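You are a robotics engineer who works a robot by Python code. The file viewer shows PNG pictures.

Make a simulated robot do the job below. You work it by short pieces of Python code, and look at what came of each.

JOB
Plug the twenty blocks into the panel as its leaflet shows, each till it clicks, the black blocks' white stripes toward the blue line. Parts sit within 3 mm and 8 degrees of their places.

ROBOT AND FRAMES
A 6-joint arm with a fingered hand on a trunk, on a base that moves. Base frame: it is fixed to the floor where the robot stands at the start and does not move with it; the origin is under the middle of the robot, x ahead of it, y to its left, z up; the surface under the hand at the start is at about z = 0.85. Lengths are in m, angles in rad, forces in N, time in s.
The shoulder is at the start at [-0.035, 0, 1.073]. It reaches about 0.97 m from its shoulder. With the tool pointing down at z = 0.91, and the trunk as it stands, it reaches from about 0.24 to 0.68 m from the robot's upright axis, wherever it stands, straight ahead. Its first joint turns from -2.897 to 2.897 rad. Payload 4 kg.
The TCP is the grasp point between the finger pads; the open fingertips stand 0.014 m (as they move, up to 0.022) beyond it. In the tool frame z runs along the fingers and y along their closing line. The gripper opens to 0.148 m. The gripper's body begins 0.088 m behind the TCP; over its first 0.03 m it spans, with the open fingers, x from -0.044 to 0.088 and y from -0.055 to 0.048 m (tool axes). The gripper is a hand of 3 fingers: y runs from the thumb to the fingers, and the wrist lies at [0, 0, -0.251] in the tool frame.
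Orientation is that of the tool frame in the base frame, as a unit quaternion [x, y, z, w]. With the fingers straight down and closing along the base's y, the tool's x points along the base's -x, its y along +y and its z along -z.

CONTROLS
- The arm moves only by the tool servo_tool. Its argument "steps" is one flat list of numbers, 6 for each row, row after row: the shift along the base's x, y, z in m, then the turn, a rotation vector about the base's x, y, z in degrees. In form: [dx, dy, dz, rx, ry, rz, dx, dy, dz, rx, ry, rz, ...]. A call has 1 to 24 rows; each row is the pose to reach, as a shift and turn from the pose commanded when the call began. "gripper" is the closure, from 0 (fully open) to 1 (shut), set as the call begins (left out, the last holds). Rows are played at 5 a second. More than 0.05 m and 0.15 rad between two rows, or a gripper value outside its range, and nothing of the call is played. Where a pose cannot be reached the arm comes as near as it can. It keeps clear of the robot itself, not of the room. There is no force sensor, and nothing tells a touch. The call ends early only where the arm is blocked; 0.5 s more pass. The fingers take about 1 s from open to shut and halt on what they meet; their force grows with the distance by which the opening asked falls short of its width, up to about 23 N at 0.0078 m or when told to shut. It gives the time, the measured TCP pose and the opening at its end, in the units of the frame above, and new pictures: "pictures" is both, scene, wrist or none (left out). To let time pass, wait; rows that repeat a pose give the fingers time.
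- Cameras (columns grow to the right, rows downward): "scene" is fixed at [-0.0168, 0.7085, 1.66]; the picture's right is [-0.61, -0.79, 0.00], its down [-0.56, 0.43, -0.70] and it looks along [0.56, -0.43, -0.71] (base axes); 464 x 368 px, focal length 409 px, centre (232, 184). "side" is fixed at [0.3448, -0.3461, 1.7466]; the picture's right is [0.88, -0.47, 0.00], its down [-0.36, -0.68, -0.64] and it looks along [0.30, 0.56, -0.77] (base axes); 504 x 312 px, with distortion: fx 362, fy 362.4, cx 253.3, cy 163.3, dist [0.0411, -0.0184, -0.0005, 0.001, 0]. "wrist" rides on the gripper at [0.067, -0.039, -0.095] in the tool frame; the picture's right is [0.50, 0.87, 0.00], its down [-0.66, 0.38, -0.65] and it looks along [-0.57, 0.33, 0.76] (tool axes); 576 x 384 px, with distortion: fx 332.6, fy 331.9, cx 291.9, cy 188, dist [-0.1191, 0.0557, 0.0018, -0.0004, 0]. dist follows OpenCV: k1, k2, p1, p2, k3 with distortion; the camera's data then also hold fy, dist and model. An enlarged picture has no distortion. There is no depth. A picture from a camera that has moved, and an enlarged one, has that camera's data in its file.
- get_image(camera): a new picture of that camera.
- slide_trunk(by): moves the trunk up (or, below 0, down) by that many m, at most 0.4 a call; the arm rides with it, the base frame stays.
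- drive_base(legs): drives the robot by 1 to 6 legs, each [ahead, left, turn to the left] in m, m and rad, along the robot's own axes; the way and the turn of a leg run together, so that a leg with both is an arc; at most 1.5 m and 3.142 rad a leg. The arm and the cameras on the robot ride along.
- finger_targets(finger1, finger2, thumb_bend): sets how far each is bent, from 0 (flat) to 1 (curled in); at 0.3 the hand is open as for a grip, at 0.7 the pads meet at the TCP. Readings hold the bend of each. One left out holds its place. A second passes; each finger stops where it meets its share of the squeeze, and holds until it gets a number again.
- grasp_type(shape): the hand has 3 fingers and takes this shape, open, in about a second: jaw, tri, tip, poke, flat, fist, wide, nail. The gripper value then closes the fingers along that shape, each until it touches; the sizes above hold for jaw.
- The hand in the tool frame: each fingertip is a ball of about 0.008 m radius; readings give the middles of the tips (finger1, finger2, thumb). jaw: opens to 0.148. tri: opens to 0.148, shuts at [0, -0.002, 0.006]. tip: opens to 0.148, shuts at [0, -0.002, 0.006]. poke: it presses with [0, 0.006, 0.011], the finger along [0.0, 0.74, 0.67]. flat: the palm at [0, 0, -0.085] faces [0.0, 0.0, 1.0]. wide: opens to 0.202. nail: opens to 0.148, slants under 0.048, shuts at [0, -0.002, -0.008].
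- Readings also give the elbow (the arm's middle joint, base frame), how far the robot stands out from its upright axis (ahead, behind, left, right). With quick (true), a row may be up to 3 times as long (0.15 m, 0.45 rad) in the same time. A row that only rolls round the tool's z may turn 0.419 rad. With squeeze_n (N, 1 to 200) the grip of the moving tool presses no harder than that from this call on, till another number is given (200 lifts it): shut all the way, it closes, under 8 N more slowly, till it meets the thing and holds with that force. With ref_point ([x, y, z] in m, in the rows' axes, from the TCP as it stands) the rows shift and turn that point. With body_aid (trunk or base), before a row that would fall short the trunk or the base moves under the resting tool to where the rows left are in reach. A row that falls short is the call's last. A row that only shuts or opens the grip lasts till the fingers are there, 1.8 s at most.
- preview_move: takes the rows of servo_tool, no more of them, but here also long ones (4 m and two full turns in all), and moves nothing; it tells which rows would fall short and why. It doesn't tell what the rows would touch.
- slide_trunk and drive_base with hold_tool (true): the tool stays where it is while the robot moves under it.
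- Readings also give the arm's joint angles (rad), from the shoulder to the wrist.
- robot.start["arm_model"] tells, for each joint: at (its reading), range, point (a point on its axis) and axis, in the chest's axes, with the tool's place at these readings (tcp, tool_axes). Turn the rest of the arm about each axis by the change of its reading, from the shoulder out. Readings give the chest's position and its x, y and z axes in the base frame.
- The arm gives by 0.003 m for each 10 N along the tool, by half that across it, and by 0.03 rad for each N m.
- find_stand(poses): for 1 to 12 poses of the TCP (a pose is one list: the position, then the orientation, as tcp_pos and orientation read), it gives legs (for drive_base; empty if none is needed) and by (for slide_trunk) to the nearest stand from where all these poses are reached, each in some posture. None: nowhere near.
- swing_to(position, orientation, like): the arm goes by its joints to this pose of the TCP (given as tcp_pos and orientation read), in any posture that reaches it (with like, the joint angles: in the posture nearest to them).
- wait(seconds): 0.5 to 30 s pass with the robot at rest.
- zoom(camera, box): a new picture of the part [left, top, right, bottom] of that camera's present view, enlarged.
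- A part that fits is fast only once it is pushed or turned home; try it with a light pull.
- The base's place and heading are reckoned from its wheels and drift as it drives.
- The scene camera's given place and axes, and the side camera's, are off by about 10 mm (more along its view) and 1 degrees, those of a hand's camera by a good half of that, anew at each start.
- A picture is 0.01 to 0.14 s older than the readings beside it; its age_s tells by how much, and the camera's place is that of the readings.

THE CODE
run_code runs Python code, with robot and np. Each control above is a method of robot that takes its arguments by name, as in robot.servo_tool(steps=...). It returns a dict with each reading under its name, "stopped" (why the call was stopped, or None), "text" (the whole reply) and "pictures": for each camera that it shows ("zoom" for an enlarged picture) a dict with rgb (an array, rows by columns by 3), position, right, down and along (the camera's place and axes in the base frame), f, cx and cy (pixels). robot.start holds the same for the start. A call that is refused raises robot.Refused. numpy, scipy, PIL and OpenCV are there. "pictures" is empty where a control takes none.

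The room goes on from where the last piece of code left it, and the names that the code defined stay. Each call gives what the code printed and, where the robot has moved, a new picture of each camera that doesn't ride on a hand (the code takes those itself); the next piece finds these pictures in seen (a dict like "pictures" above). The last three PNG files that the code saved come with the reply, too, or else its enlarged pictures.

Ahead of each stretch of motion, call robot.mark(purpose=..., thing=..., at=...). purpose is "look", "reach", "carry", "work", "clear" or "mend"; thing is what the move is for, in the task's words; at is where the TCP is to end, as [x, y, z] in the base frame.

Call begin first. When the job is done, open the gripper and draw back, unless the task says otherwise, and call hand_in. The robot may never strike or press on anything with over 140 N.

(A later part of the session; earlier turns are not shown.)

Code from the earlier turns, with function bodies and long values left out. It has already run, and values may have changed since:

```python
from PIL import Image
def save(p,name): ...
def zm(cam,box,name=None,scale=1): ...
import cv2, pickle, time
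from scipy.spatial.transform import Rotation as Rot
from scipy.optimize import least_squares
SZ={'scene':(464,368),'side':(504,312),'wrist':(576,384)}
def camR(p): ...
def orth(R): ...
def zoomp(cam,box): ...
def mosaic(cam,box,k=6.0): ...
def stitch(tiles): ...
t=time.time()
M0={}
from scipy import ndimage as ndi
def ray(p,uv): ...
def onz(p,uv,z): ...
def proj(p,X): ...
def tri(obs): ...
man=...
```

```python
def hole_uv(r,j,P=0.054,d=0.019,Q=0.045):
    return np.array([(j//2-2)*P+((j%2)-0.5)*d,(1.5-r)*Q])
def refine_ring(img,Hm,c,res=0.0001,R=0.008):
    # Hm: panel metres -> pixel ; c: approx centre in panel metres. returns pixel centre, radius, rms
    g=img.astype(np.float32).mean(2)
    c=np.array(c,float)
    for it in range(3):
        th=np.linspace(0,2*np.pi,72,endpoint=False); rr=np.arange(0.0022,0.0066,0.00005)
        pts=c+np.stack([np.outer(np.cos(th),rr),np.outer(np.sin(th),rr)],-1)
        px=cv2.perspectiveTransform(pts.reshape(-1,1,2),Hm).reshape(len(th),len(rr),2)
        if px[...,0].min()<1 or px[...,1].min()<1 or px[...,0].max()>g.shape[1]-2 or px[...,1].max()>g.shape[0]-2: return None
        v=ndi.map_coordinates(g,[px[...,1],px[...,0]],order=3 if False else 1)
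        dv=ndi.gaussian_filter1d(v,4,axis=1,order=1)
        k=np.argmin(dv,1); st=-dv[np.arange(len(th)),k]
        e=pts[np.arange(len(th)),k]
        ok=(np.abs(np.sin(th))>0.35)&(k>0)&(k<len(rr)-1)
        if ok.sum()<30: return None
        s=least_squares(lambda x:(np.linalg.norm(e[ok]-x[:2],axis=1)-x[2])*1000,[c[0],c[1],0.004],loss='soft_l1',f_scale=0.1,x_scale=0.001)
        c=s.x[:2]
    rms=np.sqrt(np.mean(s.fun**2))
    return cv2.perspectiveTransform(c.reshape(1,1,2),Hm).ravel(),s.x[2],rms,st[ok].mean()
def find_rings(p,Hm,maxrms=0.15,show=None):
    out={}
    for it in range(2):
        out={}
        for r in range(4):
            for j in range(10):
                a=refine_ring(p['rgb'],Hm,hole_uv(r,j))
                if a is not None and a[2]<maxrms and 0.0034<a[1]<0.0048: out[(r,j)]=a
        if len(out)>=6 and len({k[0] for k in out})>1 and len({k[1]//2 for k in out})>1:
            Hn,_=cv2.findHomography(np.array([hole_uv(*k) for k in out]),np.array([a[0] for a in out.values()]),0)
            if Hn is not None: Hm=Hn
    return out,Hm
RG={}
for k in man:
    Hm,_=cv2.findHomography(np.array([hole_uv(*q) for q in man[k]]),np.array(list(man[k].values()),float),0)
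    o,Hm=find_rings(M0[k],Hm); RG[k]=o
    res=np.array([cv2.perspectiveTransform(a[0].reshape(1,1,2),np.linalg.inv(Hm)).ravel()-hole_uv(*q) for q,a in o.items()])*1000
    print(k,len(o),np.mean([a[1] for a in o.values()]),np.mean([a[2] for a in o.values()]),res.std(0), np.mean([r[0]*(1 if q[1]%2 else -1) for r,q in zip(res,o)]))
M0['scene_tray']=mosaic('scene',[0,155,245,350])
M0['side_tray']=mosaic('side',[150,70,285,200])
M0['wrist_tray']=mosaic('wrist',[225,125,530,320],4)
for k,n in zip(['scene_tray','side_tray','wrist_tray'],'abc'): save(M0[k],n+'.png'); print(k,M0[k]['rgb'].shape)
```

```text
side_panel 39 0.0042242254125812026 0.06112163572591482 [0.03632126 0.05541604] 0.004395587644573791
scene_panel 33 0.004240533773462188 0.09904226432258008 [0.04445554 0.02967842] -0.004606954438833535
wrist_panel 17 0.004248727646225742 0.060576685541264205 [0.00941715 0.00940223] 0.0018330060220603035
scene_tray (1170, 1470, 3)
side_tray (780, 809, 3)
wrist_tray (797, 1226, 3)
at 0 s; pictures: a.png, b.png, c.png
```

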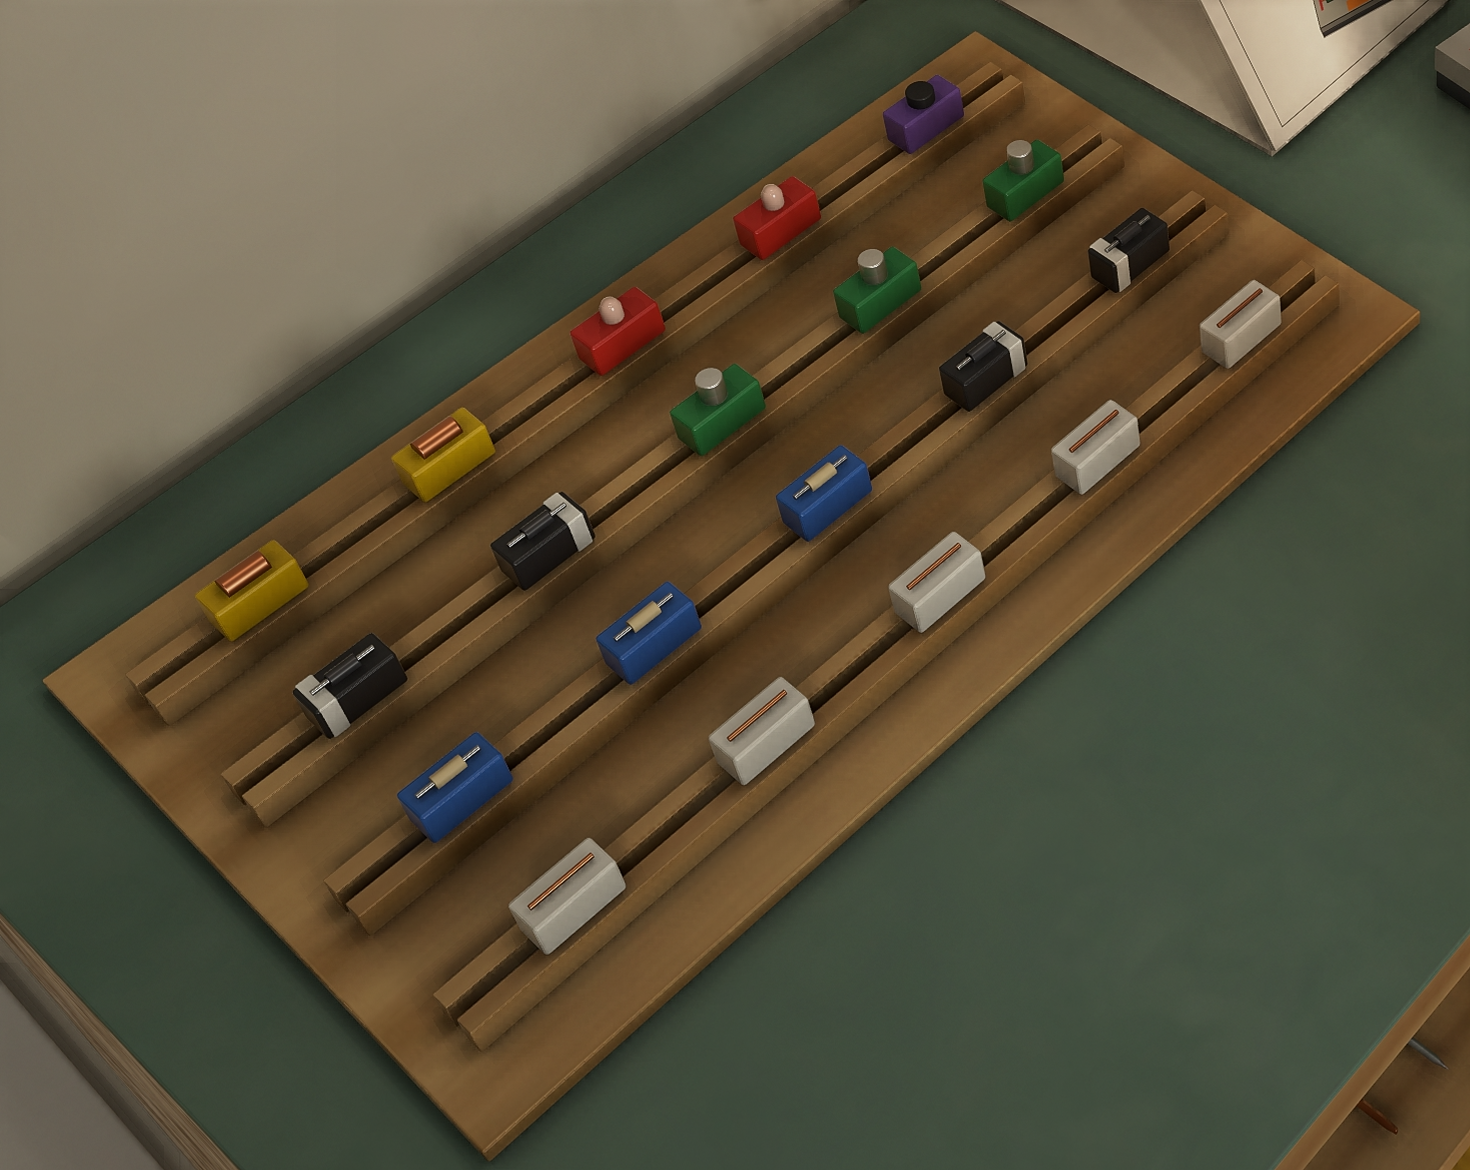

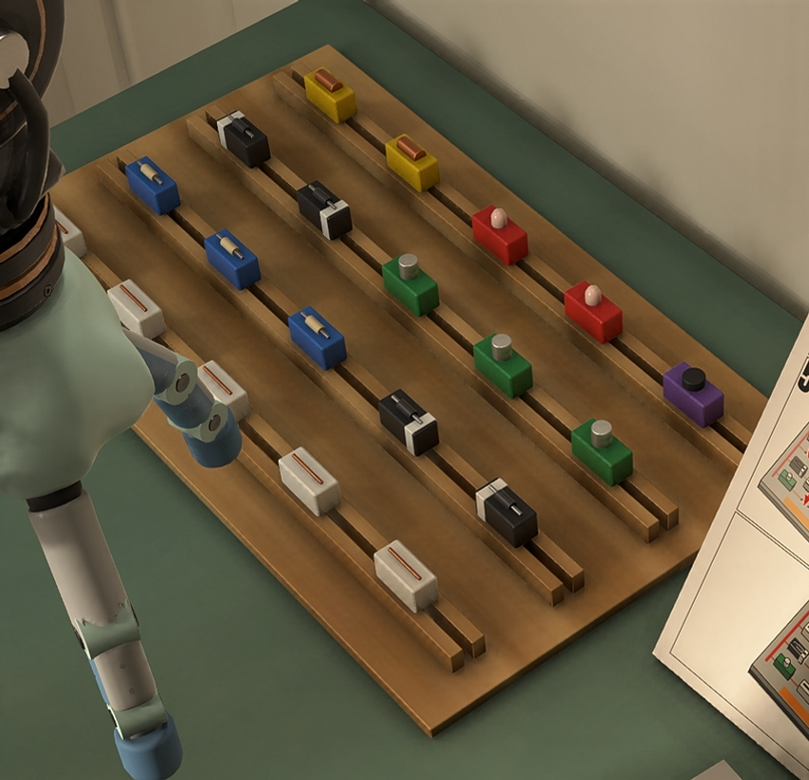

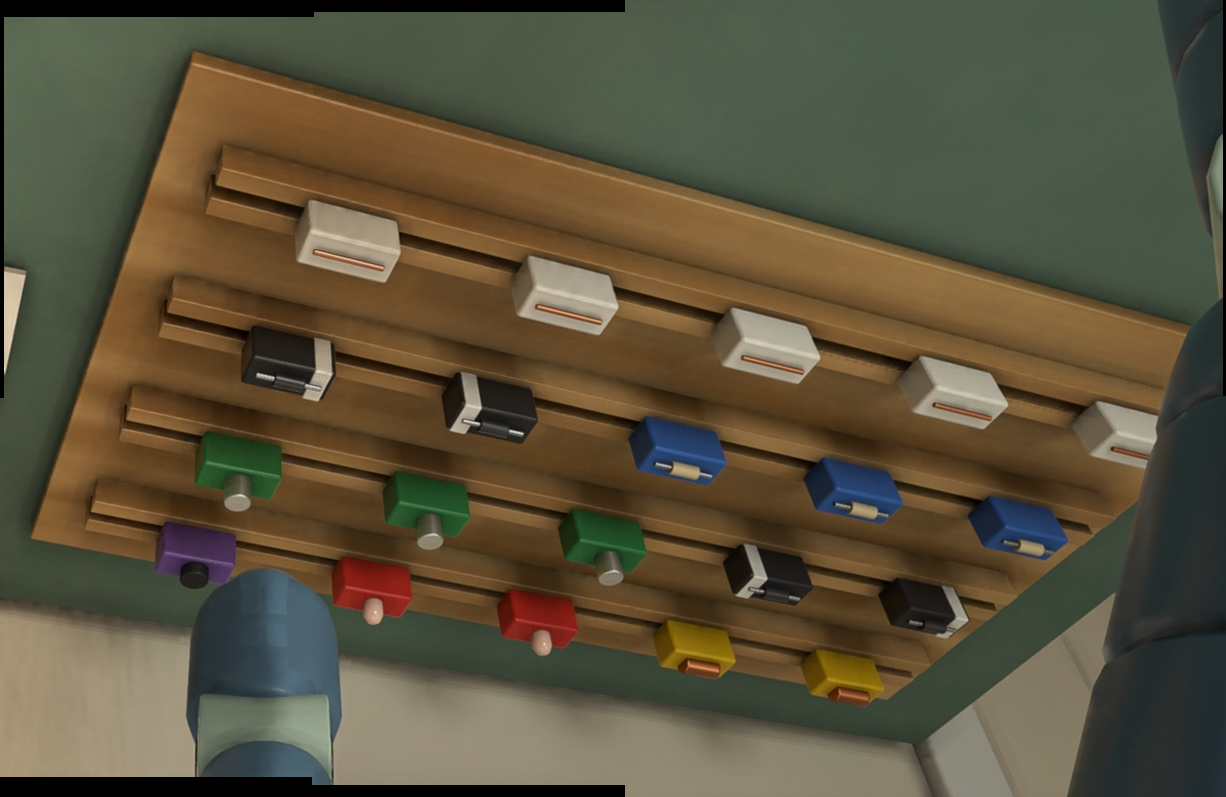

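```python
ties={'g0':{'scene_tray':(1019,149),'side_tray':(601,427),'wrist_tray':(237,501)},
'g1':{'scene_tray':(870,259),'side_tray':(502,341),'wrist_tray':(429,539)},
'g2':{'scene_tray':(709,378),'side_tray':(408,260),'wrist_tray':(610,575)},
'p':{'scene_tray':(920,90),'side_tray':(694,374),'wrist_tray':(195,577)},
'cNR':{'scene_tray':(1419,313),'side_tray':(432,731),'wrist_tray':(193,57)},
'cFL':{'scene_tray':(43,681),'side_tray':(330,45)},
'cFR':{'scene_tray':(976,32),'wrist_tray':(32,539)}}
def adj(p,d):
    # d: 3 shift (camera axes), 3 rotvec (camera axes)
    R=orth(camR(p)); q=dict(p); q['position']=np.array(p['position'])+d[:3]@R
    R2=Rot.from_rotvec(d[3:]).as_matrix().T@R
    q['right'],q['down'],q['along']=R2; return q
def panel_pts(x,keys):
    # x: cx,cy,z,yaw,scale,Q ; yaw=0: u along -y, v along +x
    uv=np.array([hole_uv(r,j,0.054*x[4],0.019*x[4],x[5]) for r,j in keys])
    c,s=np.cos(x[3]),np.sin(x[3]); ev=np.array([c,s]); eu=np.array([s,-c])
    xy=x[:2]+uv[:,:1]*eu+uv[:,1:]*ev
    return np.c_[xy,np.full(len(xy),x[2])]
tk=list(ties)
def fun(x):
    D={'scene':x[0:6],'side':x[6:12],'wrist':x[12:18]}; pn=x[18:24]; T=x[24:].reshape(-1,3); r=[]
    for k in RG:
        p=adj(M0[k],D[k.split('_')[0]]); keys=list(RG[k])
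        r.append(((proj(p,panel_pts(pn,keys))-np.array([RG[k][q][0] for q in keys]))/0.3).ravel())
    for n,X in zip(tk,T):
        for k,uv in ties[n].items():
            r.append((proj(adj(M0[k],D[k.split('_')[0]]),X)[0]-uv)/1.2)
    sg=np.array([.006,.006,.012,.01,.01,.01])
    r+= [D['scene']/sg,D['side']/sg,D['wrist']/(sg*.55),[(pn[4]-1)/SCS]]
    return np.concatenate(r)
x0=np.r_[np.zeros(18),0.59,0,0.863,0.14,1,0.045,np.ravel([tri([(M0[k],uv) for k,uv in ties[n].items()]) for n in tk])]
np.set_printoptions(suppress=True,precision=4,linewidth=160)
for SCS in (0.1,1e-4):
    s=least_squares(fun,x0,x_scale=0.01); x=s.x
    cov=np.linalg.inv(s.jac.T@s.jac)
    print(s.cost,len(s.fun)); print(x[:18].reshape(3,6)); print(x[18:24],np.sqrt(np.diag(cov))[18:24]); print(x[24:].reshape(-1,3))
X0=x.copy()
```

```text
19.61264421603777 235
[[-0.0011 -0.004   0.0025 -0.003   0.0042  0.0012]
 [-0.0017  0.0012 -0.0057 -0.001  -0.0038  0.0092]
 [ 0.0007 -0.0005  0.0026 -0.0134  0.0044 -0.0025]]
[ 0.5839 -0.0069  0.8678  0.1334  1.0231  0.045 ] [0.0042 0.0037 0.0056 0.0038 0.0101 0.0004]
[[0.7021 0.3629 0.8903]
 [0.6845 0.448  0.8895]
 [0.6656 0.5328 0.8901]
 [0.767  0.377  0.8853]
 [0.5477 0.2568 0.8443]
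 [0.7248 0.7967 0.844 ]
 [0.8249 0.3175 0.8482]]
22.233662951796223 235
[[ 0.0034 -0.0074  0.0185 -0.0029  0.0043  0.0012]
 [-0.0068  0.0001  0.0093 -0.001  -0.0041  0.0094]
 [ 0.0008  0.0005  0.002  -0.0133  0.0043 -0.0025]]
[ 0.5783 -0.0029  0.8769  0.1333  1.      0.044 ] [0.0035 0.0032 0.0039 0.0038 0.0001 0.    ]
[[0.6939 0.3585 0.8989]
 [0.6767 0.4417 0.898 ]
 [0.6582 0.5246 0.8986]
 [0.7573 0.3723 0.894 ]
 [0.543  0.2548 0.8539]
 [0.716  0.7825 0.8537]
 [0.8139 0.3141 0.8577]]
at 0 s; pictures: none, as the robot has not moved
```

```python
DD={'scene':X0[0:6],'side':X0[6:12],'wrist':X0[12:18]}
def undist(p):
    if 'dist' not in p: return p
    K=np.array([[p['f'],0,p['cx']-.5],[0,p['fy'],p['cy']-.5],[0,0,1]])
    K2=np.array([[p['f'],0,p['cx']-.5],[0,p['f'],p['cy']-.5],[0,0,1]])
    q=dict(p); q['rgb']=cv2.undistort(p['rgb'],K,np.array(p['dist']),None,K2); q['cx']-=.5;q['cy']-=.5; del q['dist']; return q
sc=adj(robot.start['pictures']['scene'],DD['scene']); sd=adj(undist(robot.start['pictures']['side']),DD['side'])
print('edge',[onz(sc,uv,0.85).round(3) for uv in [(390,136),(300,246),(200,365)]],[onz(sd,uv,0.85).round(3) for uv in [(85,128),(200,258)]])
print('wall',[onz(sc,uv,0.85).round(3) for uv in [(0,254),(140,157)]])
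print('leaflet', tri([(sc,(162,79)),(sd,(299,90))]),tri([(sc,(259,22)),(sd,(448,180))]),tri([(sc,(212,180)),(sd,(259,179))]),onz(sd,(375,277),0.85))
def quat_yaw(psi):
    return (Rot.from_euler('z',psi)*Rot.from_quat([0,1,0,0])).as_quat()
pts=[(0.757,0.372),(0.685,0.705),(0.565,0.33),(0.495,0.665),(0.658,-0.101),(0.527,-0.119),(0.63,0.113),(0.498,0.095)]
poses=[[x,y,0.89]+list(quat_yaw(-1.4)) for x,y in pts]+[[x,y,0.96]+list(quat_yaw(-1.4)) for x,y in (pts[0],pts[1],pts[4])]
r=robot.find_stand(poses=[[float(v) for v in p] for p in poses]); print(r['text'])
p=zm('scene',[250,60,380,200],'a.png',2)
p=zm('side',[90,100,220,210],'b.png',2)
p=zm('scene',[290,200,464,368],'c.png',2)
```

```text
edge [array([ 0.487, -0.311,  0.85 ]), array([0.356, 0.208, 0.85 ]), array([0.272, 0.556, 0.85 ])] [array([0.24 , 0.727, 0.85 ]), array([0.405, 0.092, 0.85 ])]
wall [array([0.771, 0.784, 0.85 ]), array([0.875, 0.356, 0.85 ])]
leaflet [0.8078 0.2833 1.1136] [ 0.921  -0.1241  1.1121] [0.6653 0.2445 0.8511] [ 0.7734 -0.1646  0.85  ]
legs: None
by: None
2.63 times; it has an f, cx and cy of its own (368, 464, 3) 1074.1
2.85 times; it has an f, cx and cy of its own (313, 504, 3) 1031.4
2.19 times; it has an f, cx and cy of its own (368, 464, 3) 895.1
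at 0 s; pictures: scene, side, a.png, b.png, c.png
```

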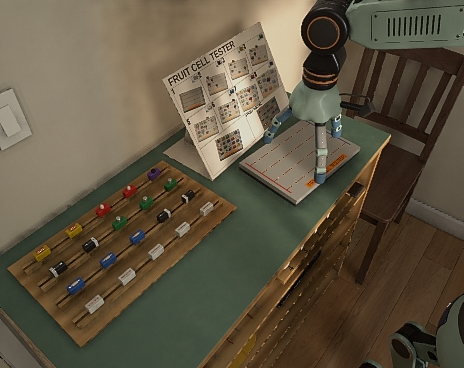

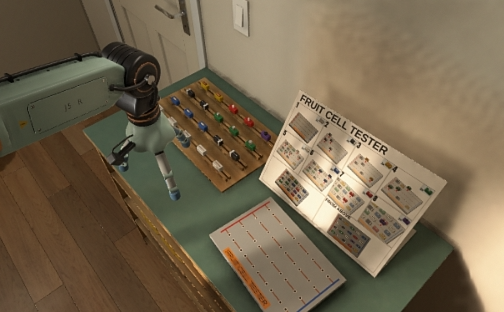

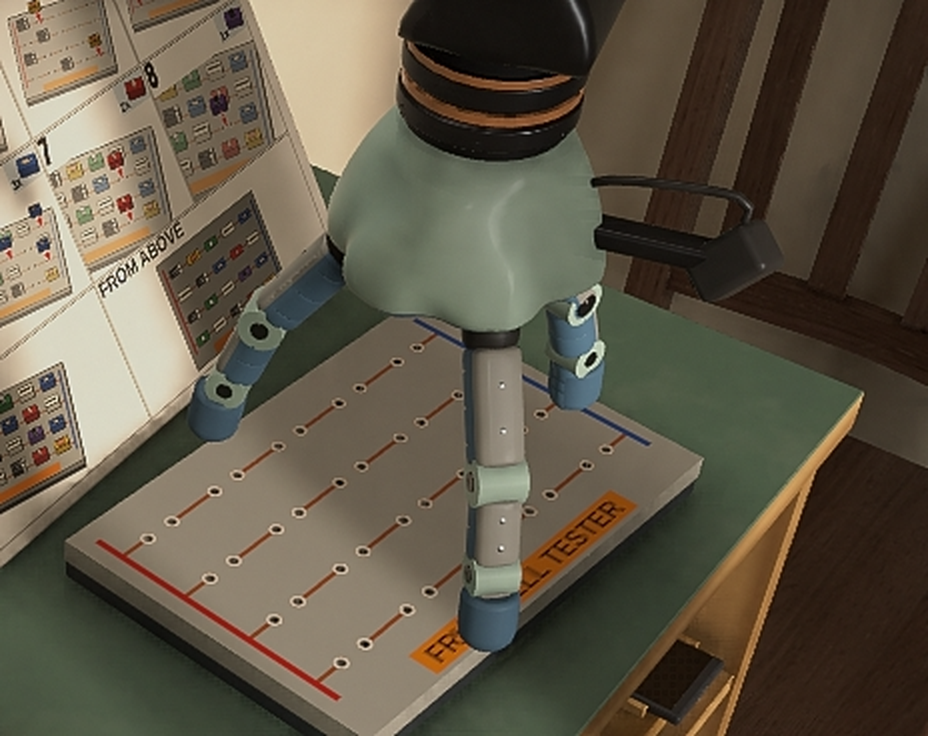

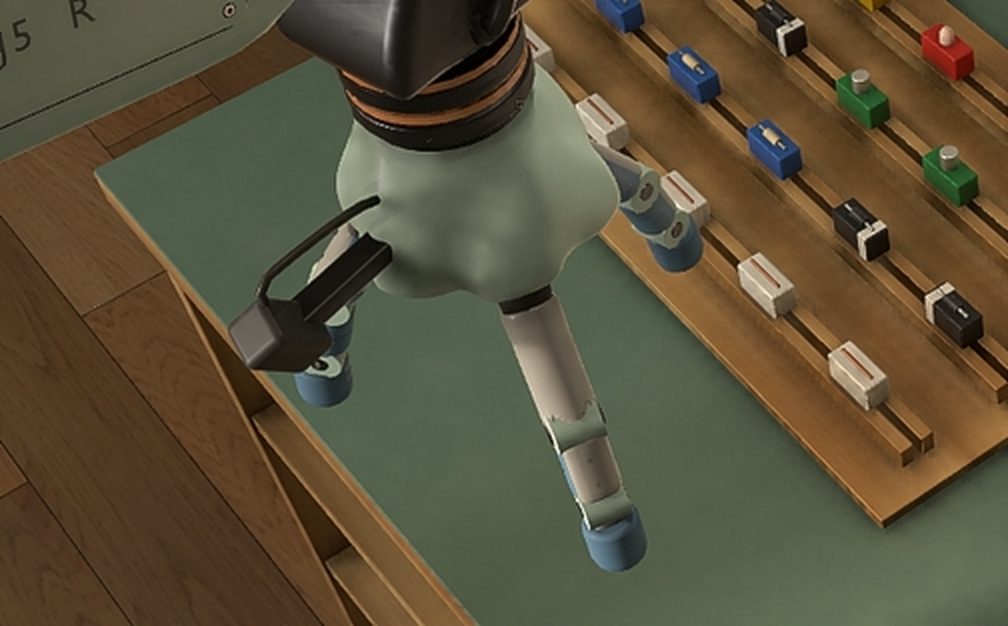

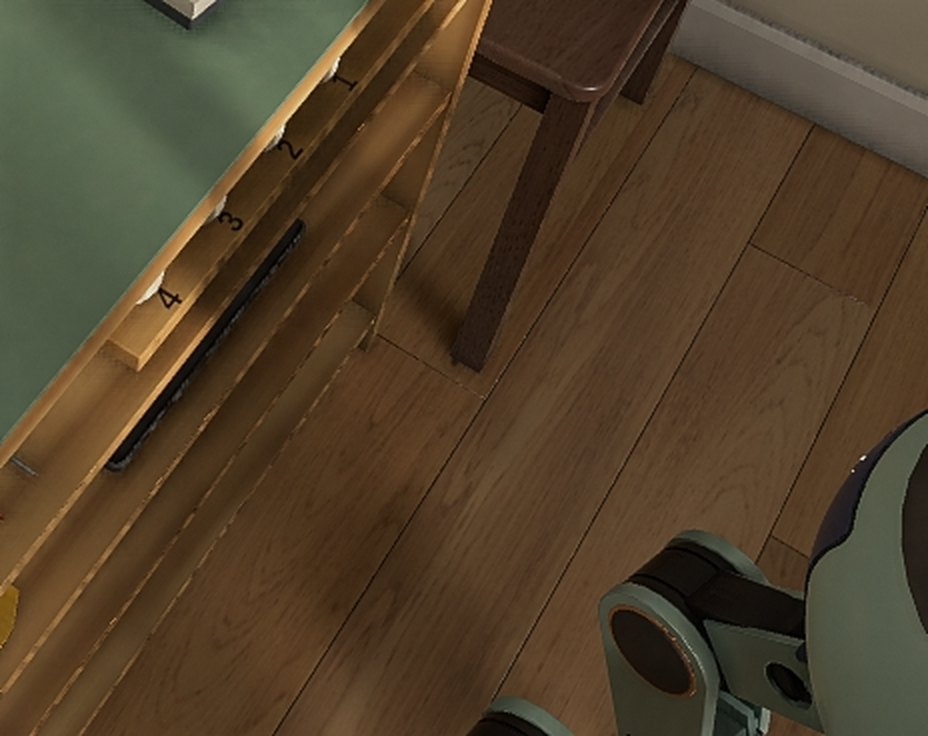

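```python
st=robot.start
p0=np.array(st['tcp_pos'])
for R_ in (0.66,0.70,0.73,0.76,0.80,0.85):
    tgt=np.array([R_,0,0.89])
    r=robot.preview_move(steps=[float(v) for v in list(tgt-p0)+[0,0,-80]]); print(R_,r['text'])
def fs(pl,z=0.89):
    r=robot.find_stand(poses=[[float(v) for v in [x,y,z]+list(quat_yaw(-1.4))] for x,y in pl]); return r['text'].replace('\n',' ')
print(fs([pts[0]])); print(fs([pts[1]])); print(fs(pts[:4])); print(fs(pts[4:])); print(fs([pts[0]]+pts[4:])); print(fs([pts[1],pts[6]])); print(fs([pts[1],pts[5]]));print(fs([pts[1],pts[4]]))
```

```text
0.66 every row is in reach
fingertips at the last pose, as now bent (base frame): [[0.689, 0.076, 0.883], [0.713, -0.064, 0.883], [0.58, -0.015, 0.883]]
0.7 would fall short: row 1 (row 1: the arm is stretched; short by 0.023 m and 0.07 rad; the last pose is in reach with the trunk moved by 0.05 m; with body_aid the robot looks for a place from which the rows are in reach)
fingertips at the last pose, as now bent (base frame): [[0.729, 0.076, 0.883], [0.753, -0.064, 0.883], [0.62, -0.015, 0.883]]
0.73 would fall short: row 1 (row 1: the arm is stretched; short by 0.066 m and 0.209 rad; no clear posture reaches the last pose from here; it does with the base 0.1 m ahead and 0.0 to the left; it does with the tool turned by [0.087, -0.524, 0.0] rad about the base axes; with body_aid the robot looks for a place from which the rows are in reach)
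fingertips at the last pose, as now bent (base frame): [[0.759, 0.076, 0.883], [0.783, -0.064, 0.883], [0.65, -0.015, 0.883]]
0.76 would fall short: row 1 (row 1: the arm is stretched; short by 0.108 m and 0.314 rad; no clear posture reaches the last pose from here; it does with the base 0.2 m ahead and 0.0 to the left; it does with the tool turned by [0.087, -0.524, 0.0] rad about the base axes; with body_aid the robot looks for a place from which the rows are in reach)
fingertips at the last pose, as now bent (base frame): [[0.789, 0.076, 0.883], [0.813, -0.064, 0.883], [0.68, -0.015, 0.883]]
0.8 would fall short: row 1 (row 1: the arm is stretched; short by 0.16 m and 0.436 rad; no clear posture reaches the last pose from here; it does with the base 0.2 m ahead and 0.0 to the left; with body_aid the robot looks for a place from which the rows are in reach)
fingertips at the last pose, as now bent (base frame): [[0.829, 0.076, 0.883], [0.853, -0.064, 0.883], [0.72, -0.015, 0.883]]
0.85 would fall short: row 1 (row 1: the arm is stretched; short by 0.222 m and 0.576 rad; no clear posture reaches the last pose from here; it does with the base 0.3 m ahead and 0.0 to the left; with body_aid the robot looks for a place from which the rows are in reach)
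fingertips at the last pose, as now bent (base frame): [[0.879, 0.076, 0.883], [0.903, -0.064, 0.883], [0.77, -0.015, 0.883]]
legs: None by: None
legs: [[0.3, 1.05, 0.0]] by: 0.0
legs: None by: None
legs: [[0.15, -0.075, 0.0]] by: 0.0
legs: None by: None
legs: None by: None
legs: None by: None
legs: None by: None
at 0 s; pictures: scene, side
```

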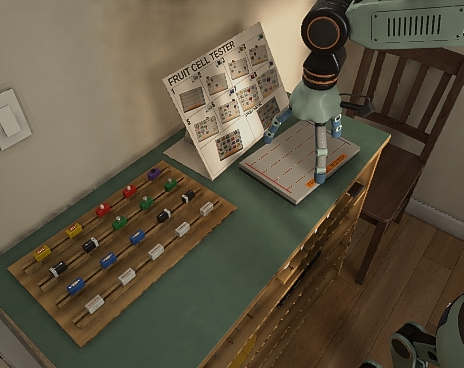

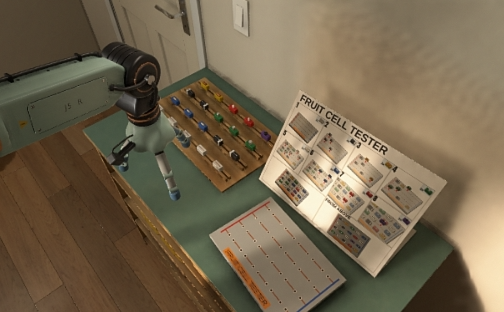

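```python
p=zm('scene',[330,262,464,368],'a.png',2)
nn=np.array([0.973,0.231]); tt=np.array([-0.231,0.973])
t0=time.time()
for t_ in (-0.1,0.05,0.12,0.2,0.27):
    for n_ in (0.74,0.76,0.78,0.80,0.82):
        xy=n_*nn+t_*tt
        r=robot.find_stand(poses=[[float(v) for v in [xy[0],xy[1],0.89]+list(quat_yaw(-1.35))]])
        L=r.get('legs')
        print(t_,n_,r['text'].replace('\n',' '), (np.round([np.dot(L[0][:2],nn),np.dot(L[0][:2],tt)],3) if L else ''))
print(time.time()-t0)
```

```text
3.46 times; it has an f, cx and cy of its own (368, 464, 3) 1415.0
-0.1 0.74 legs: [[0.15, -0.075, 0.0]] by: 0.0 [ 0.129 -0.108]
-0.1 0.76 legs: [[0.15, -0.075, 0.0]] by: 0.0 [ 0.129 -0.108]
-0.1 0.78 legs: [[0.15, -0.075, 0.0], [0.0, 0.0, -0.262]] by: 0.0 [ 0.129 -0.108]
-0.1 0.8 legs: [[0.15, -0.075, 0.0], [0.0, 0.0, -1.047]] by: 0.0 [ 0.129 -0.108]
-0.1 0.82 legs: [[0.15, -0.075, 0.0], [0.0, 0.0, -1.571]] by: 0.0 [ 0.129 -0.108]
0.05 0.74 legs: [[0.15, -0.075, 0.0]] by: 0.0 [ 0.129 -0.108]
0.05 0.76 legs: [[0.15, -0.075, 0.0]] by: 0.0 [ 0.129 -0.108]
0.05 0.78 legs: [[0.15, -0.075, 0.0], [0.0, 0.0, -1.047]] by: 0.0 [ 0.129 -0.108]
0.05 0.8 legs: [[0.15, -0.075, 0.0], [0.0, 0.0, -1.571]] by: 0.0 [ 0.129 -0.108]
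0.05 0.82 legs: None by: None 
0.12 0.74 legs: [[0.075, 0.225, 0.0]] by: 0.0 [0.125 0.202]
0.12 0.76 legs: [[0.075, 0.225, 0.0]] by: 0.0 [0.125 0.202]
0.12 0.78 legs: [[0.075, 0.225, 0.0], [0.0, 0.0, -1.047]] by: 0.0 [0.125 0.202]
0.12 0.8 legs: [[0.075, 0.225, 0.0], [0.0, 0.0, -1.571]] by: 0.0 [0.125 0.202]
0.12 0.82 legs: None by: None 
0.2 0.74 legs: [[0.075, 0.225, 0.0]] by: 0.0 [0.125 0.202]
0.2 0.76 legs: [[0.075, 0.225, 0.0]] by: 0.0 [0.125 0.202]
0.2 0.78 legs: [[0.075, 0.225, 0.0], [0.0, 0.0, -0.524]] by: 0.0 [0.125 0.202]
0.2 0.8 legs: [[0.075, 0.225, 0.0], [0.0, 0.0, -1.571]] by: 0.0 [0.125 0.202]
0.2 0.82 legs: None by: None 
0.27 0.74 legs: [[0.075, 0.225, 0.0]] by: 0.0 [0.125 0.202]
0.27 0.76 legs: [[0.075, 0.225, 0.0]] by: 0.0 [0.125 0.202]
0.27 0.78 legs: [[0.075, 0.225, 0.0], [0.0, 0.0, -0.524]] by: 0.0 [0.125 0.202]
0.27 0.8 legs: [[0.075, 0.225, 0.0], [0.0, 0.0, -1.571]] by: 0.0 [0.125 0.202]
0.27 0.82 legs: [[0.375, 1.05, 0.0], [0.0, 0.0, 1.047]] by: 0.0 [0.607 0.935]
5.867443323135376
at 0 s; pictures: scene, side, a.png
```

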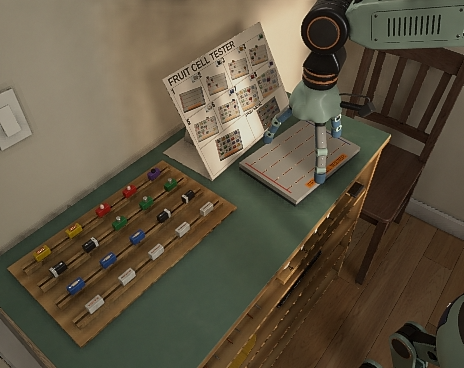

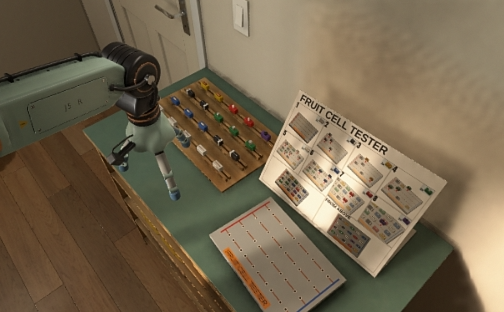

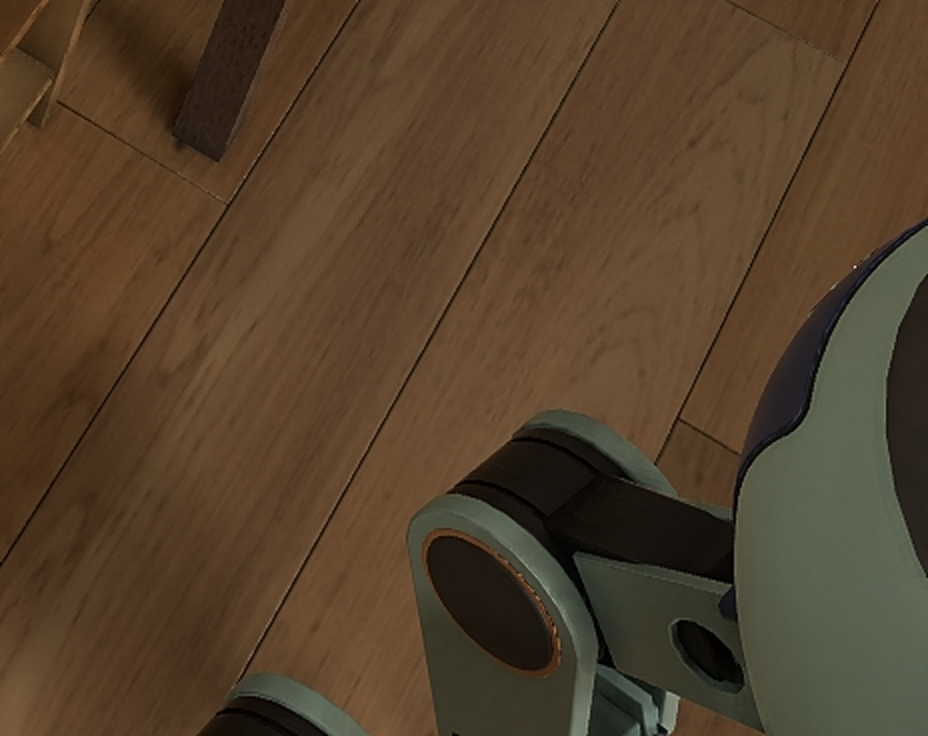

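```python
from scipy.spatial import ConvexHull
CORN=np.array([[i,j,k] for i in(-1,1) for j in(-1,1) for k in(-1,1)],float)
def box_sil(p,c,Rb,dims,rad):
    # inner corners projected, hull order
    X=c+(CORN*(np.array(dims)/2-rad))@Rb.T
    uv=proj(p,X); h=ConvexHull(uv).vertices
    return X,uv,h
def edge_samples(p,c,Rb,dims,rad,step=3.0):
    X,uv,h=box_sil(p,c,Rb,dims,rad); cen=uv.mean(0); S=[]
    for a,b in zip(h,np.roll(h,-1)):
        L=np.linalg.norm(uv[b]-uv[a]); n=max(2,int(L/step))
        for s in np.linspace(0.08,0.92,n): S.append((a,b,s))
    return np.array(S)
def edge_pts(p,c,Rb,dims,rad,S):
    X=c+(CORN*(np.array(dims)/2-rad))@Rb.T
    a=S[:,0].astype(int);b=S[:,1].astype(int);s=S[:,2:3]
    P=X[a]*(1-s)+X[b]*s; o=np.array(p['position'])
    n3=np.cross(X[b]-X[a],P-o); n3/=np.linalg.norm(n3,axis=1,keepdims=True)
    n3*=np.sign(((P-c)*n3).sum(1))[:,None]
    uv=proj(p,X); e=uv[b]-uv[a]; n=np.c_[e[:,1],-e[:,0]]; n/=np.linalg.norm(n,axis=1,keepdims=True)
    q=proj(p,P+rad*n3); n*=np.sign(((q-proj(p,c))*n).sum(1))[:,None]
    return q,n
def feat(p):
    if 'feat' not in p:
        f=np.log(p['rgb'].astype(np.float32)+12)
        m=f.mean(2,keepdims=True)
        p['feat']=cv2.GaussianBlur(np.concatenate([m*0.8,(f-m)*1.6],2),(0,0),0.7)
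    return p['feat']
def search(p,q,n,w,sig=1.0):
    F=feat(p); ts=np.arange(-w-2,w+2.01,0.25)
    P=(q[:,None]+ts[None,:,None]*n[:,None]).astype(np.float32)
    v=cv2.remap(F,P[...,0],P[...,1],cv2.INTER_LINEAR,borderMode=cv2.BORDER_REPLICATE)
    g=np.linalg.norm(ndi.gaussian_filter1d(v,sig*4,axis=1,order=1),axis=2)*4
    gw=g*np.exp(-0.5*(ts/(w*0.9))**2); gw[:,:8]=0; gw[:,-8:]=0
    k=gw.argmax(1); i=np.arange(len(q))
    for _ in range(4):
        k=np.clip(k,1,len(ts)-2); k=k+(g[i,k+1]>g[i,k])*1-(g[i,k-1]>np.maximum(g[i,k],g[i,k+1]))*1*((g[i,k+1]<=g[i,k]))
    k=np.clip(k,1,len(ts)-2)
    ins=(q[:,0]>w)&(q[:,1]>w)&(q[:,0]<F.shape[1]-w)&(q[:,1]<F.shape[0]-w)
    return q+ts[k][:,None]*n,g[i,k]*ins*(np.abs(ts[k])<w)
def Rz(a): return Rot.from_euler('z',a).as_matrix()
# block frame: x across, y along
TR=[['yellow','yellow','red','red','purple'],['black','black','green','green','green'],['blue','blue','blue','black','black'],['white']*5]
ty=np.arctan2(0.6939-0.6582,0.5246-0.3585); print(ty)
en=np.array([np.cos(ty),np.sin(ty)]); et=np.array([-en[1],en[0]])
B0={(r,c):np.r_[np.array([0.6767,0.4417])+en*0.065*(1-r)+et*0.085*(3-c),0.880,ty] for r in range(4) for c in range(5)}
views=[adj(M0[k],DD[k.split('_')[0]]) for k in('scene_tray','side_tray','wrist_tray')]
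def draw(p,boxes,dims,rad,name,k=1,crop=None,pts=None):
    im=cv2.resize(p['rgb'],None,fx=k,fy=k,interpolation=cv2.INTER_CUBIC)
    for c,Rb in boxes:
        S=edge_samples(p,c,Rb,dims,rad,3); q,n=edge_pts(p,c,Rb,dims,rad,S)
        for u in q: cv2.circle(im,tuple(np.round(((u+.5)*k-.5)*16).astype(int)),10,(0,255,255),-1,cv2.LINE_AA,4)
    if pts is not None:
        for u in pts: cv2.circle(im,tuple(np.round(((u+.5)*k-.5)*16).astype(int)),14,(255,0,255),-1,cv2.LINE_AA,4)
    if crop: im=im[int(crop[1]*k):int(crop[3]*k),int(crop[0]*k):int(crop[2]*k)]
    if name: Image.fromarray(im).save(name)
    return im
dims=[0.015,0.032,0.017]; rad=0.001
for v,n in zip(views,'abc'): draw(v,[(b[:3],Rz(b[3])) for b in B0.values()],dims,rad,n+'.png')
```

```text
0.21170998268209748
at 0 s; pictures: a.png, b.png, c.png
```

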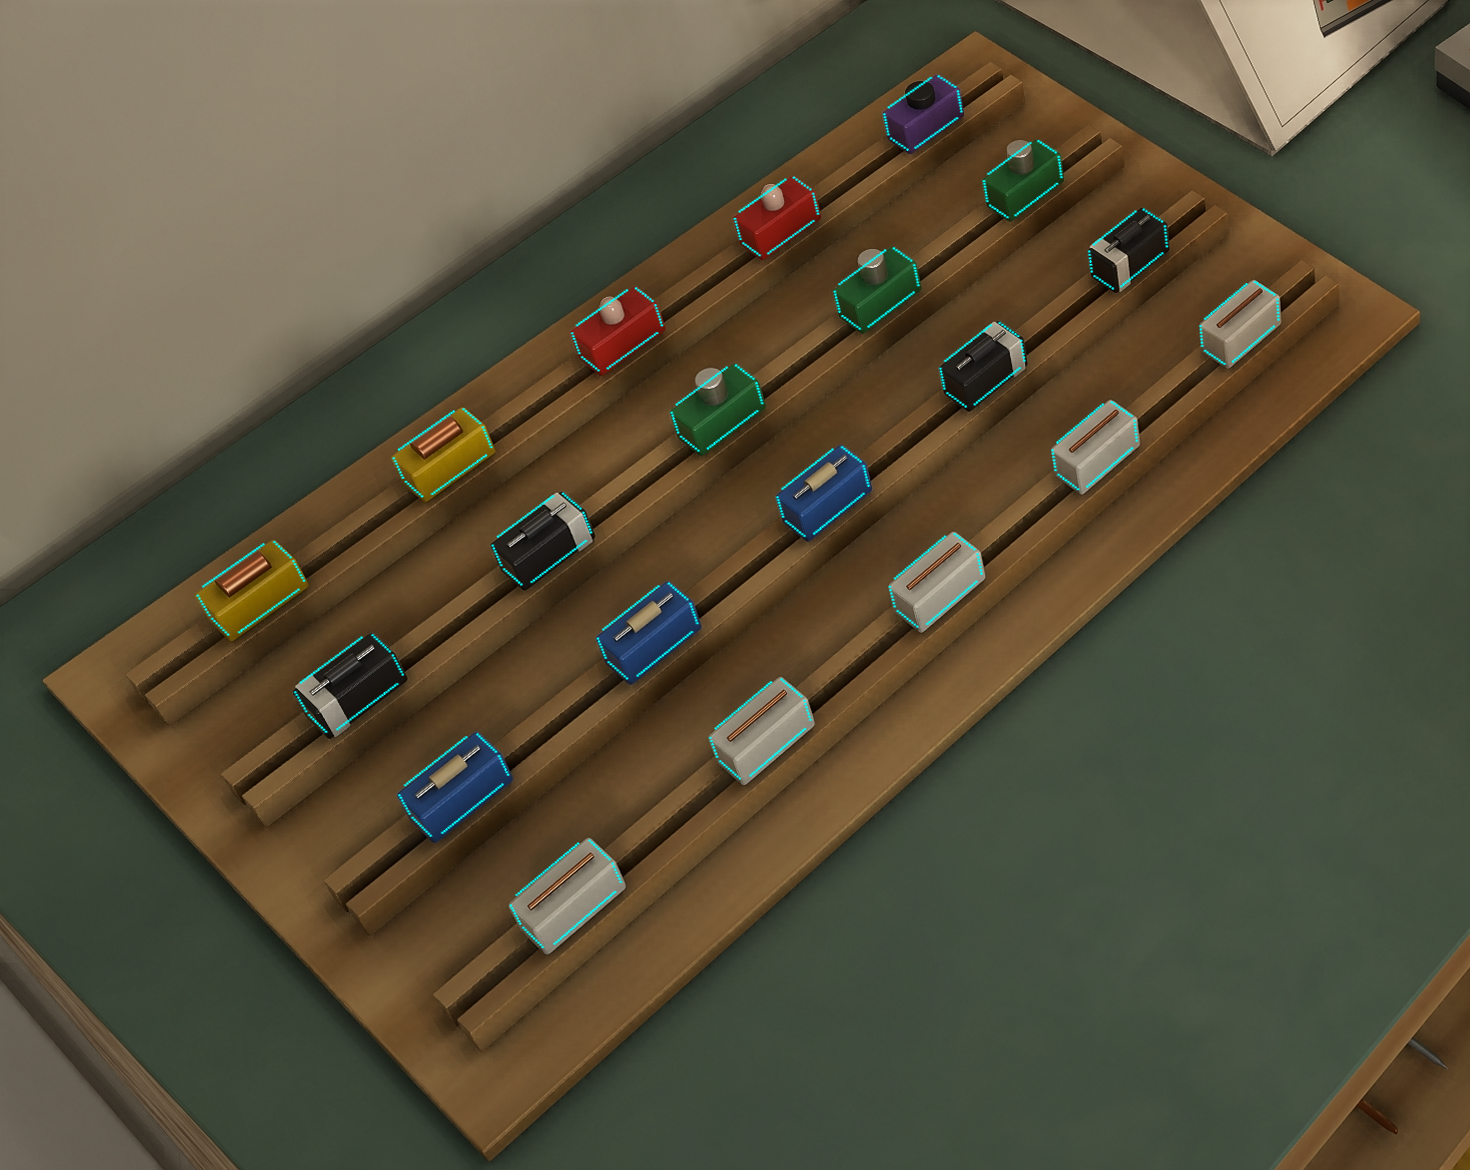

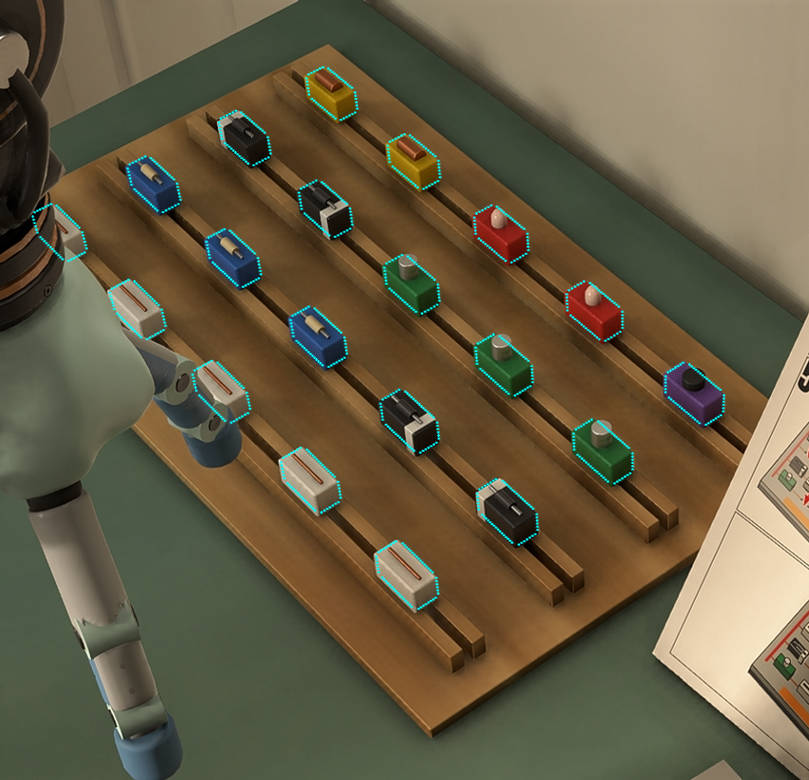

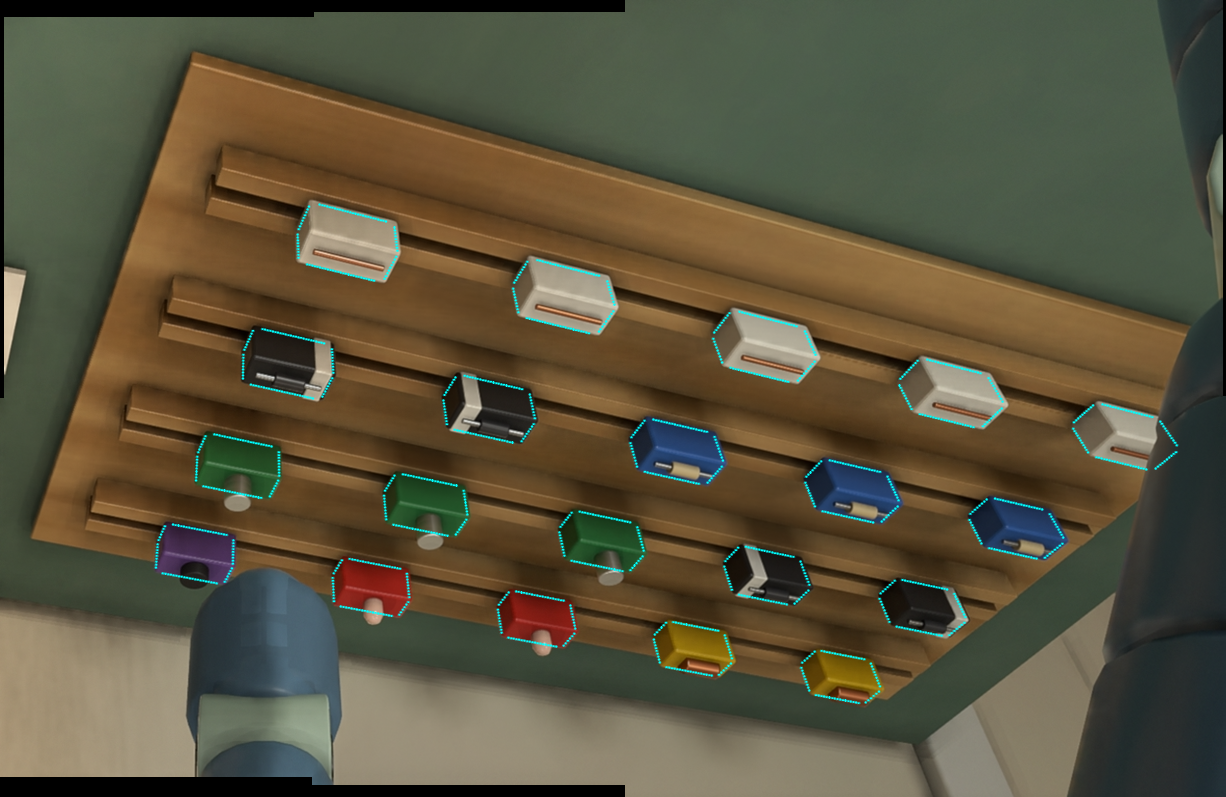

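```python
def tray_c(T,r,c):
    en=np.array([np.cos(T[3]),np.sin(T[3])]); et=np.array([-en[1],en[0]])
    return np.r_[T[:2]+en*0.065*(1-r)+et*0.085*(3-c),T[2]]
tkeys=['scene_tray','side_tray','wrist_tray']
for k in tkeys: feat(M0[k])
skip={('side_tray',3,0),('side_tray',3,1),('side_tray',3,2),('wrist_tray',3,0)}
x=np.r_[X0[:22],0.6767,0.4417,0.880,ty,0.015,0.032,0.017]
def unpack(x): return {'scene':x[0:6],'side':x[6:12],'wrist':x[12:18]},np.r_[x[18:22],1,0.044],x[22:26],x[26:29]
for it in range(3):
    D,pn,T,dims=unpack(x); E=[]
    for k in tkeys:
        p=adj(M0[k],D[k.split('_')[0]])
        for (r,c) in B0:
            if (k,r,c) in skip or TR[r][c]=='black': continue
            S=edge_samples(p,tray_c(T,r,c),Rz(T[3]),dims,rad,4); q,n=edge_pts(p,tray_c(T,r,c),Rz(T[3]),dims,rad,S)
            e,g=search(p,q,n,3.0,0.6); ok=g>0.04
            E.append((k,r,c,S[ok],e[ok]))
    def fun(x):
        D,pn,T,dims=unpack(x); res=[]; P={k:adj(M0[k],D[k.split('_')[0]]) for k in M0}
        for k in RG:
            keys=list(RG[k]); res.append(((proj(P[k],panel_pts(pn,keys))-np.array([RG[k][q][0] for q in keys]))/0.3).ravel())
        for k,r,c,S,e in E:
            q,n=edge_pts(P[k],tray_c(T,r,c),Rz(T[3]),dims,rad,S); d=((q-e)*n).sum(1)/0.7
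            res.append(np.sign(d)*np.sqrt(np.log1p(d*d))*0.6)
        sg=np.array([.006,.006,.012,.01,.01,.01])
        res+= [D['scene']/sg,D['side']/sg,D['wrist']/(sg*.55)]
        return np.concatenate(res)
    s=least_squares(fun,x,x_scale=0.001,max_nfev=12); x=s.x
    print(s.cost,len(s.fun),x[18:])
print(x[:18].reshape(3,6)); X1=x.copy()
DD,PN,TY,dims=unpack(X1)
for (r,c) in B0:
    ee=[e for e in E if e[1:3]==(r,c)]
    if not ee: continue
    P={k:adj(M0[k],DD[k.split('_')[0]]) for k in tkeys}
    def f2(y):
        out=[]
        for k,_,_,S,e in ee:
            q,n=edge_pts(P[k],tray_c(TY,r,c)+Rz(TY[3])@y[:3],Rz(TY[3]+y[3]),dims,rad,S); out.append(((q-e)*n).sum(1))
        return np.concatenate(out)
    s=least_squares(f2,np.zeros(4),x_scale=0.001,loss='cauchy',f_scale=0.5); print(r,c,(s.x*1000).round(2))
```

```text
154.28029090540483 2074 [ 0.5788 -0.003   0.8772  0.1332  0.6766  0.4415  0.88    0.2128  0.0156  0.0334  0.0175]
167.59089980549732 2567 [ 0.5787 -0.0028  0.8774  0.1331  0.6764  0.4417  0.8804  0.2127  0.0157  0.0336  0.0176]
165.90676046503341 2576 [ 0.5787 -0.0028  0.8774  0.133   0.6764  0.4417  0.8804  0.2127  0.0157  0.0336  0.0176]
[[ 0.0036 -0.0075  0.0185 -0.0025  0.0039  0.0019]
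 [-0.0065  0.0009  0.009   0.0003 -0.004   0.0097]
 [ 0.001   0.0008  0.002  -0.0138  0.0035 -0.0033]]
0 0 [-0.24  0.11 -0.28  4.42]
0 1 [-0.27  0.04 -0.36 -3.05]
0 2 [ 0.06 -0.01 -0.06 -0.02]
0 3 [ 0.07 -0.04 -0.09  5.38]
0 4 [-0.13  0.01  0.12  4.39]
1 2 [ 0.13  0.02 -0.01 -6.42]
1 3 [ 0.17 -0.03 -0.04  1.47]
1 4 [ 0.17 -0.09 -0.08  1.3 ]
2 0 [ 0.02 -0.03  0.   -0.27]
2 1 [-0.02  0.01  0.09  1.12]
2 2 [-0.07  0.    0.11  0.33]
3 0 [-3.5   0.98  5.61 -0.44]
3 1 [-0.02  0.    0.05  4.06]
3 2 [-0.03  0.    0.04  4.11]
3 3 [-0.05  0.03  0.04  3.09]
3 4 [-0.06  0.06  0.04  0.6 ]
at 0 s; pictures: none, as the robot has not moved
```

```python
LOG=[]
def brief(r):
    print('t',r['time_s'],'stop',r['stopped'],'tcp',r['tcp_pos'],'q',r['orientation'],'w',r['width'],'bend',r['bend'])
th=0.233
V=np.array([[np.sin(th)/th,-(1-np.cos(th))/th],[(1-np.cos(th))/th,np.sin(th)/th]])
leg=np.linalg.solve(V,[0.057,0.301]); print(leg)
robot.mark(purpose='reach',thing='black block (stand between tray and panel)',at=[0.395,0.582,1.129])
r=robot.drive_base(legs=[[float(leg[0]),float(leg[1]),th]]); LOG.append(r); print(r['text'])
p=zm('side',[60,200,240,312],'a.png',2)
p=zm('scene',[250,230,424,368],'b.png',2)
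w=robot.get_image(camera='wrist'); save(w['pictures']['wrist'],'c.png'); print(w['text'])
```

```text
[0.0918 0.293 ]
time_s: 3.5
tcp_pos: [0.3893, 0.5898, 1.128]
orientation: [-0.119, 0.993, 0.0, 0.0]
width: 0.1477
shape: jaw
bend: [0.3, 0.3, 0.3]
fingertips: [[0.0704, 0.0405, 0.0057], [-0.0709, 0.0407, 0.006], [-0.0001, -0.0823, 0.0059]]
joint angles: [-0.48, 0.091, 0.0, 1.576, -0.08, 1.325, -1.077]
elbow: [0.1309, 0.3603, 1.4278]
trunk travel left (down, up): [-0.225, 0.092]
robot x, y, heading: [0.0499, 0.3069, 0.236]
stands out: [0.478, 0.302, 0.332, 0.26]
chest position: [-0.0107, 0.2929, 1.0776]
chest axes: [[0.9581, 0.2314, -0.1687], [-0.2348, 0.9721, -0.0001], [0.1639, 0.0397, 0.9857]]
2.81 times; it has an f, cx and cy of its own (313, 504, 3) 1016.9
2.67 times; it has an f, cx and cy of its own (368, 464, 3) 1089.7
taken
at 4 s; pictures: scene, side, a.png, b.png, c.png
```

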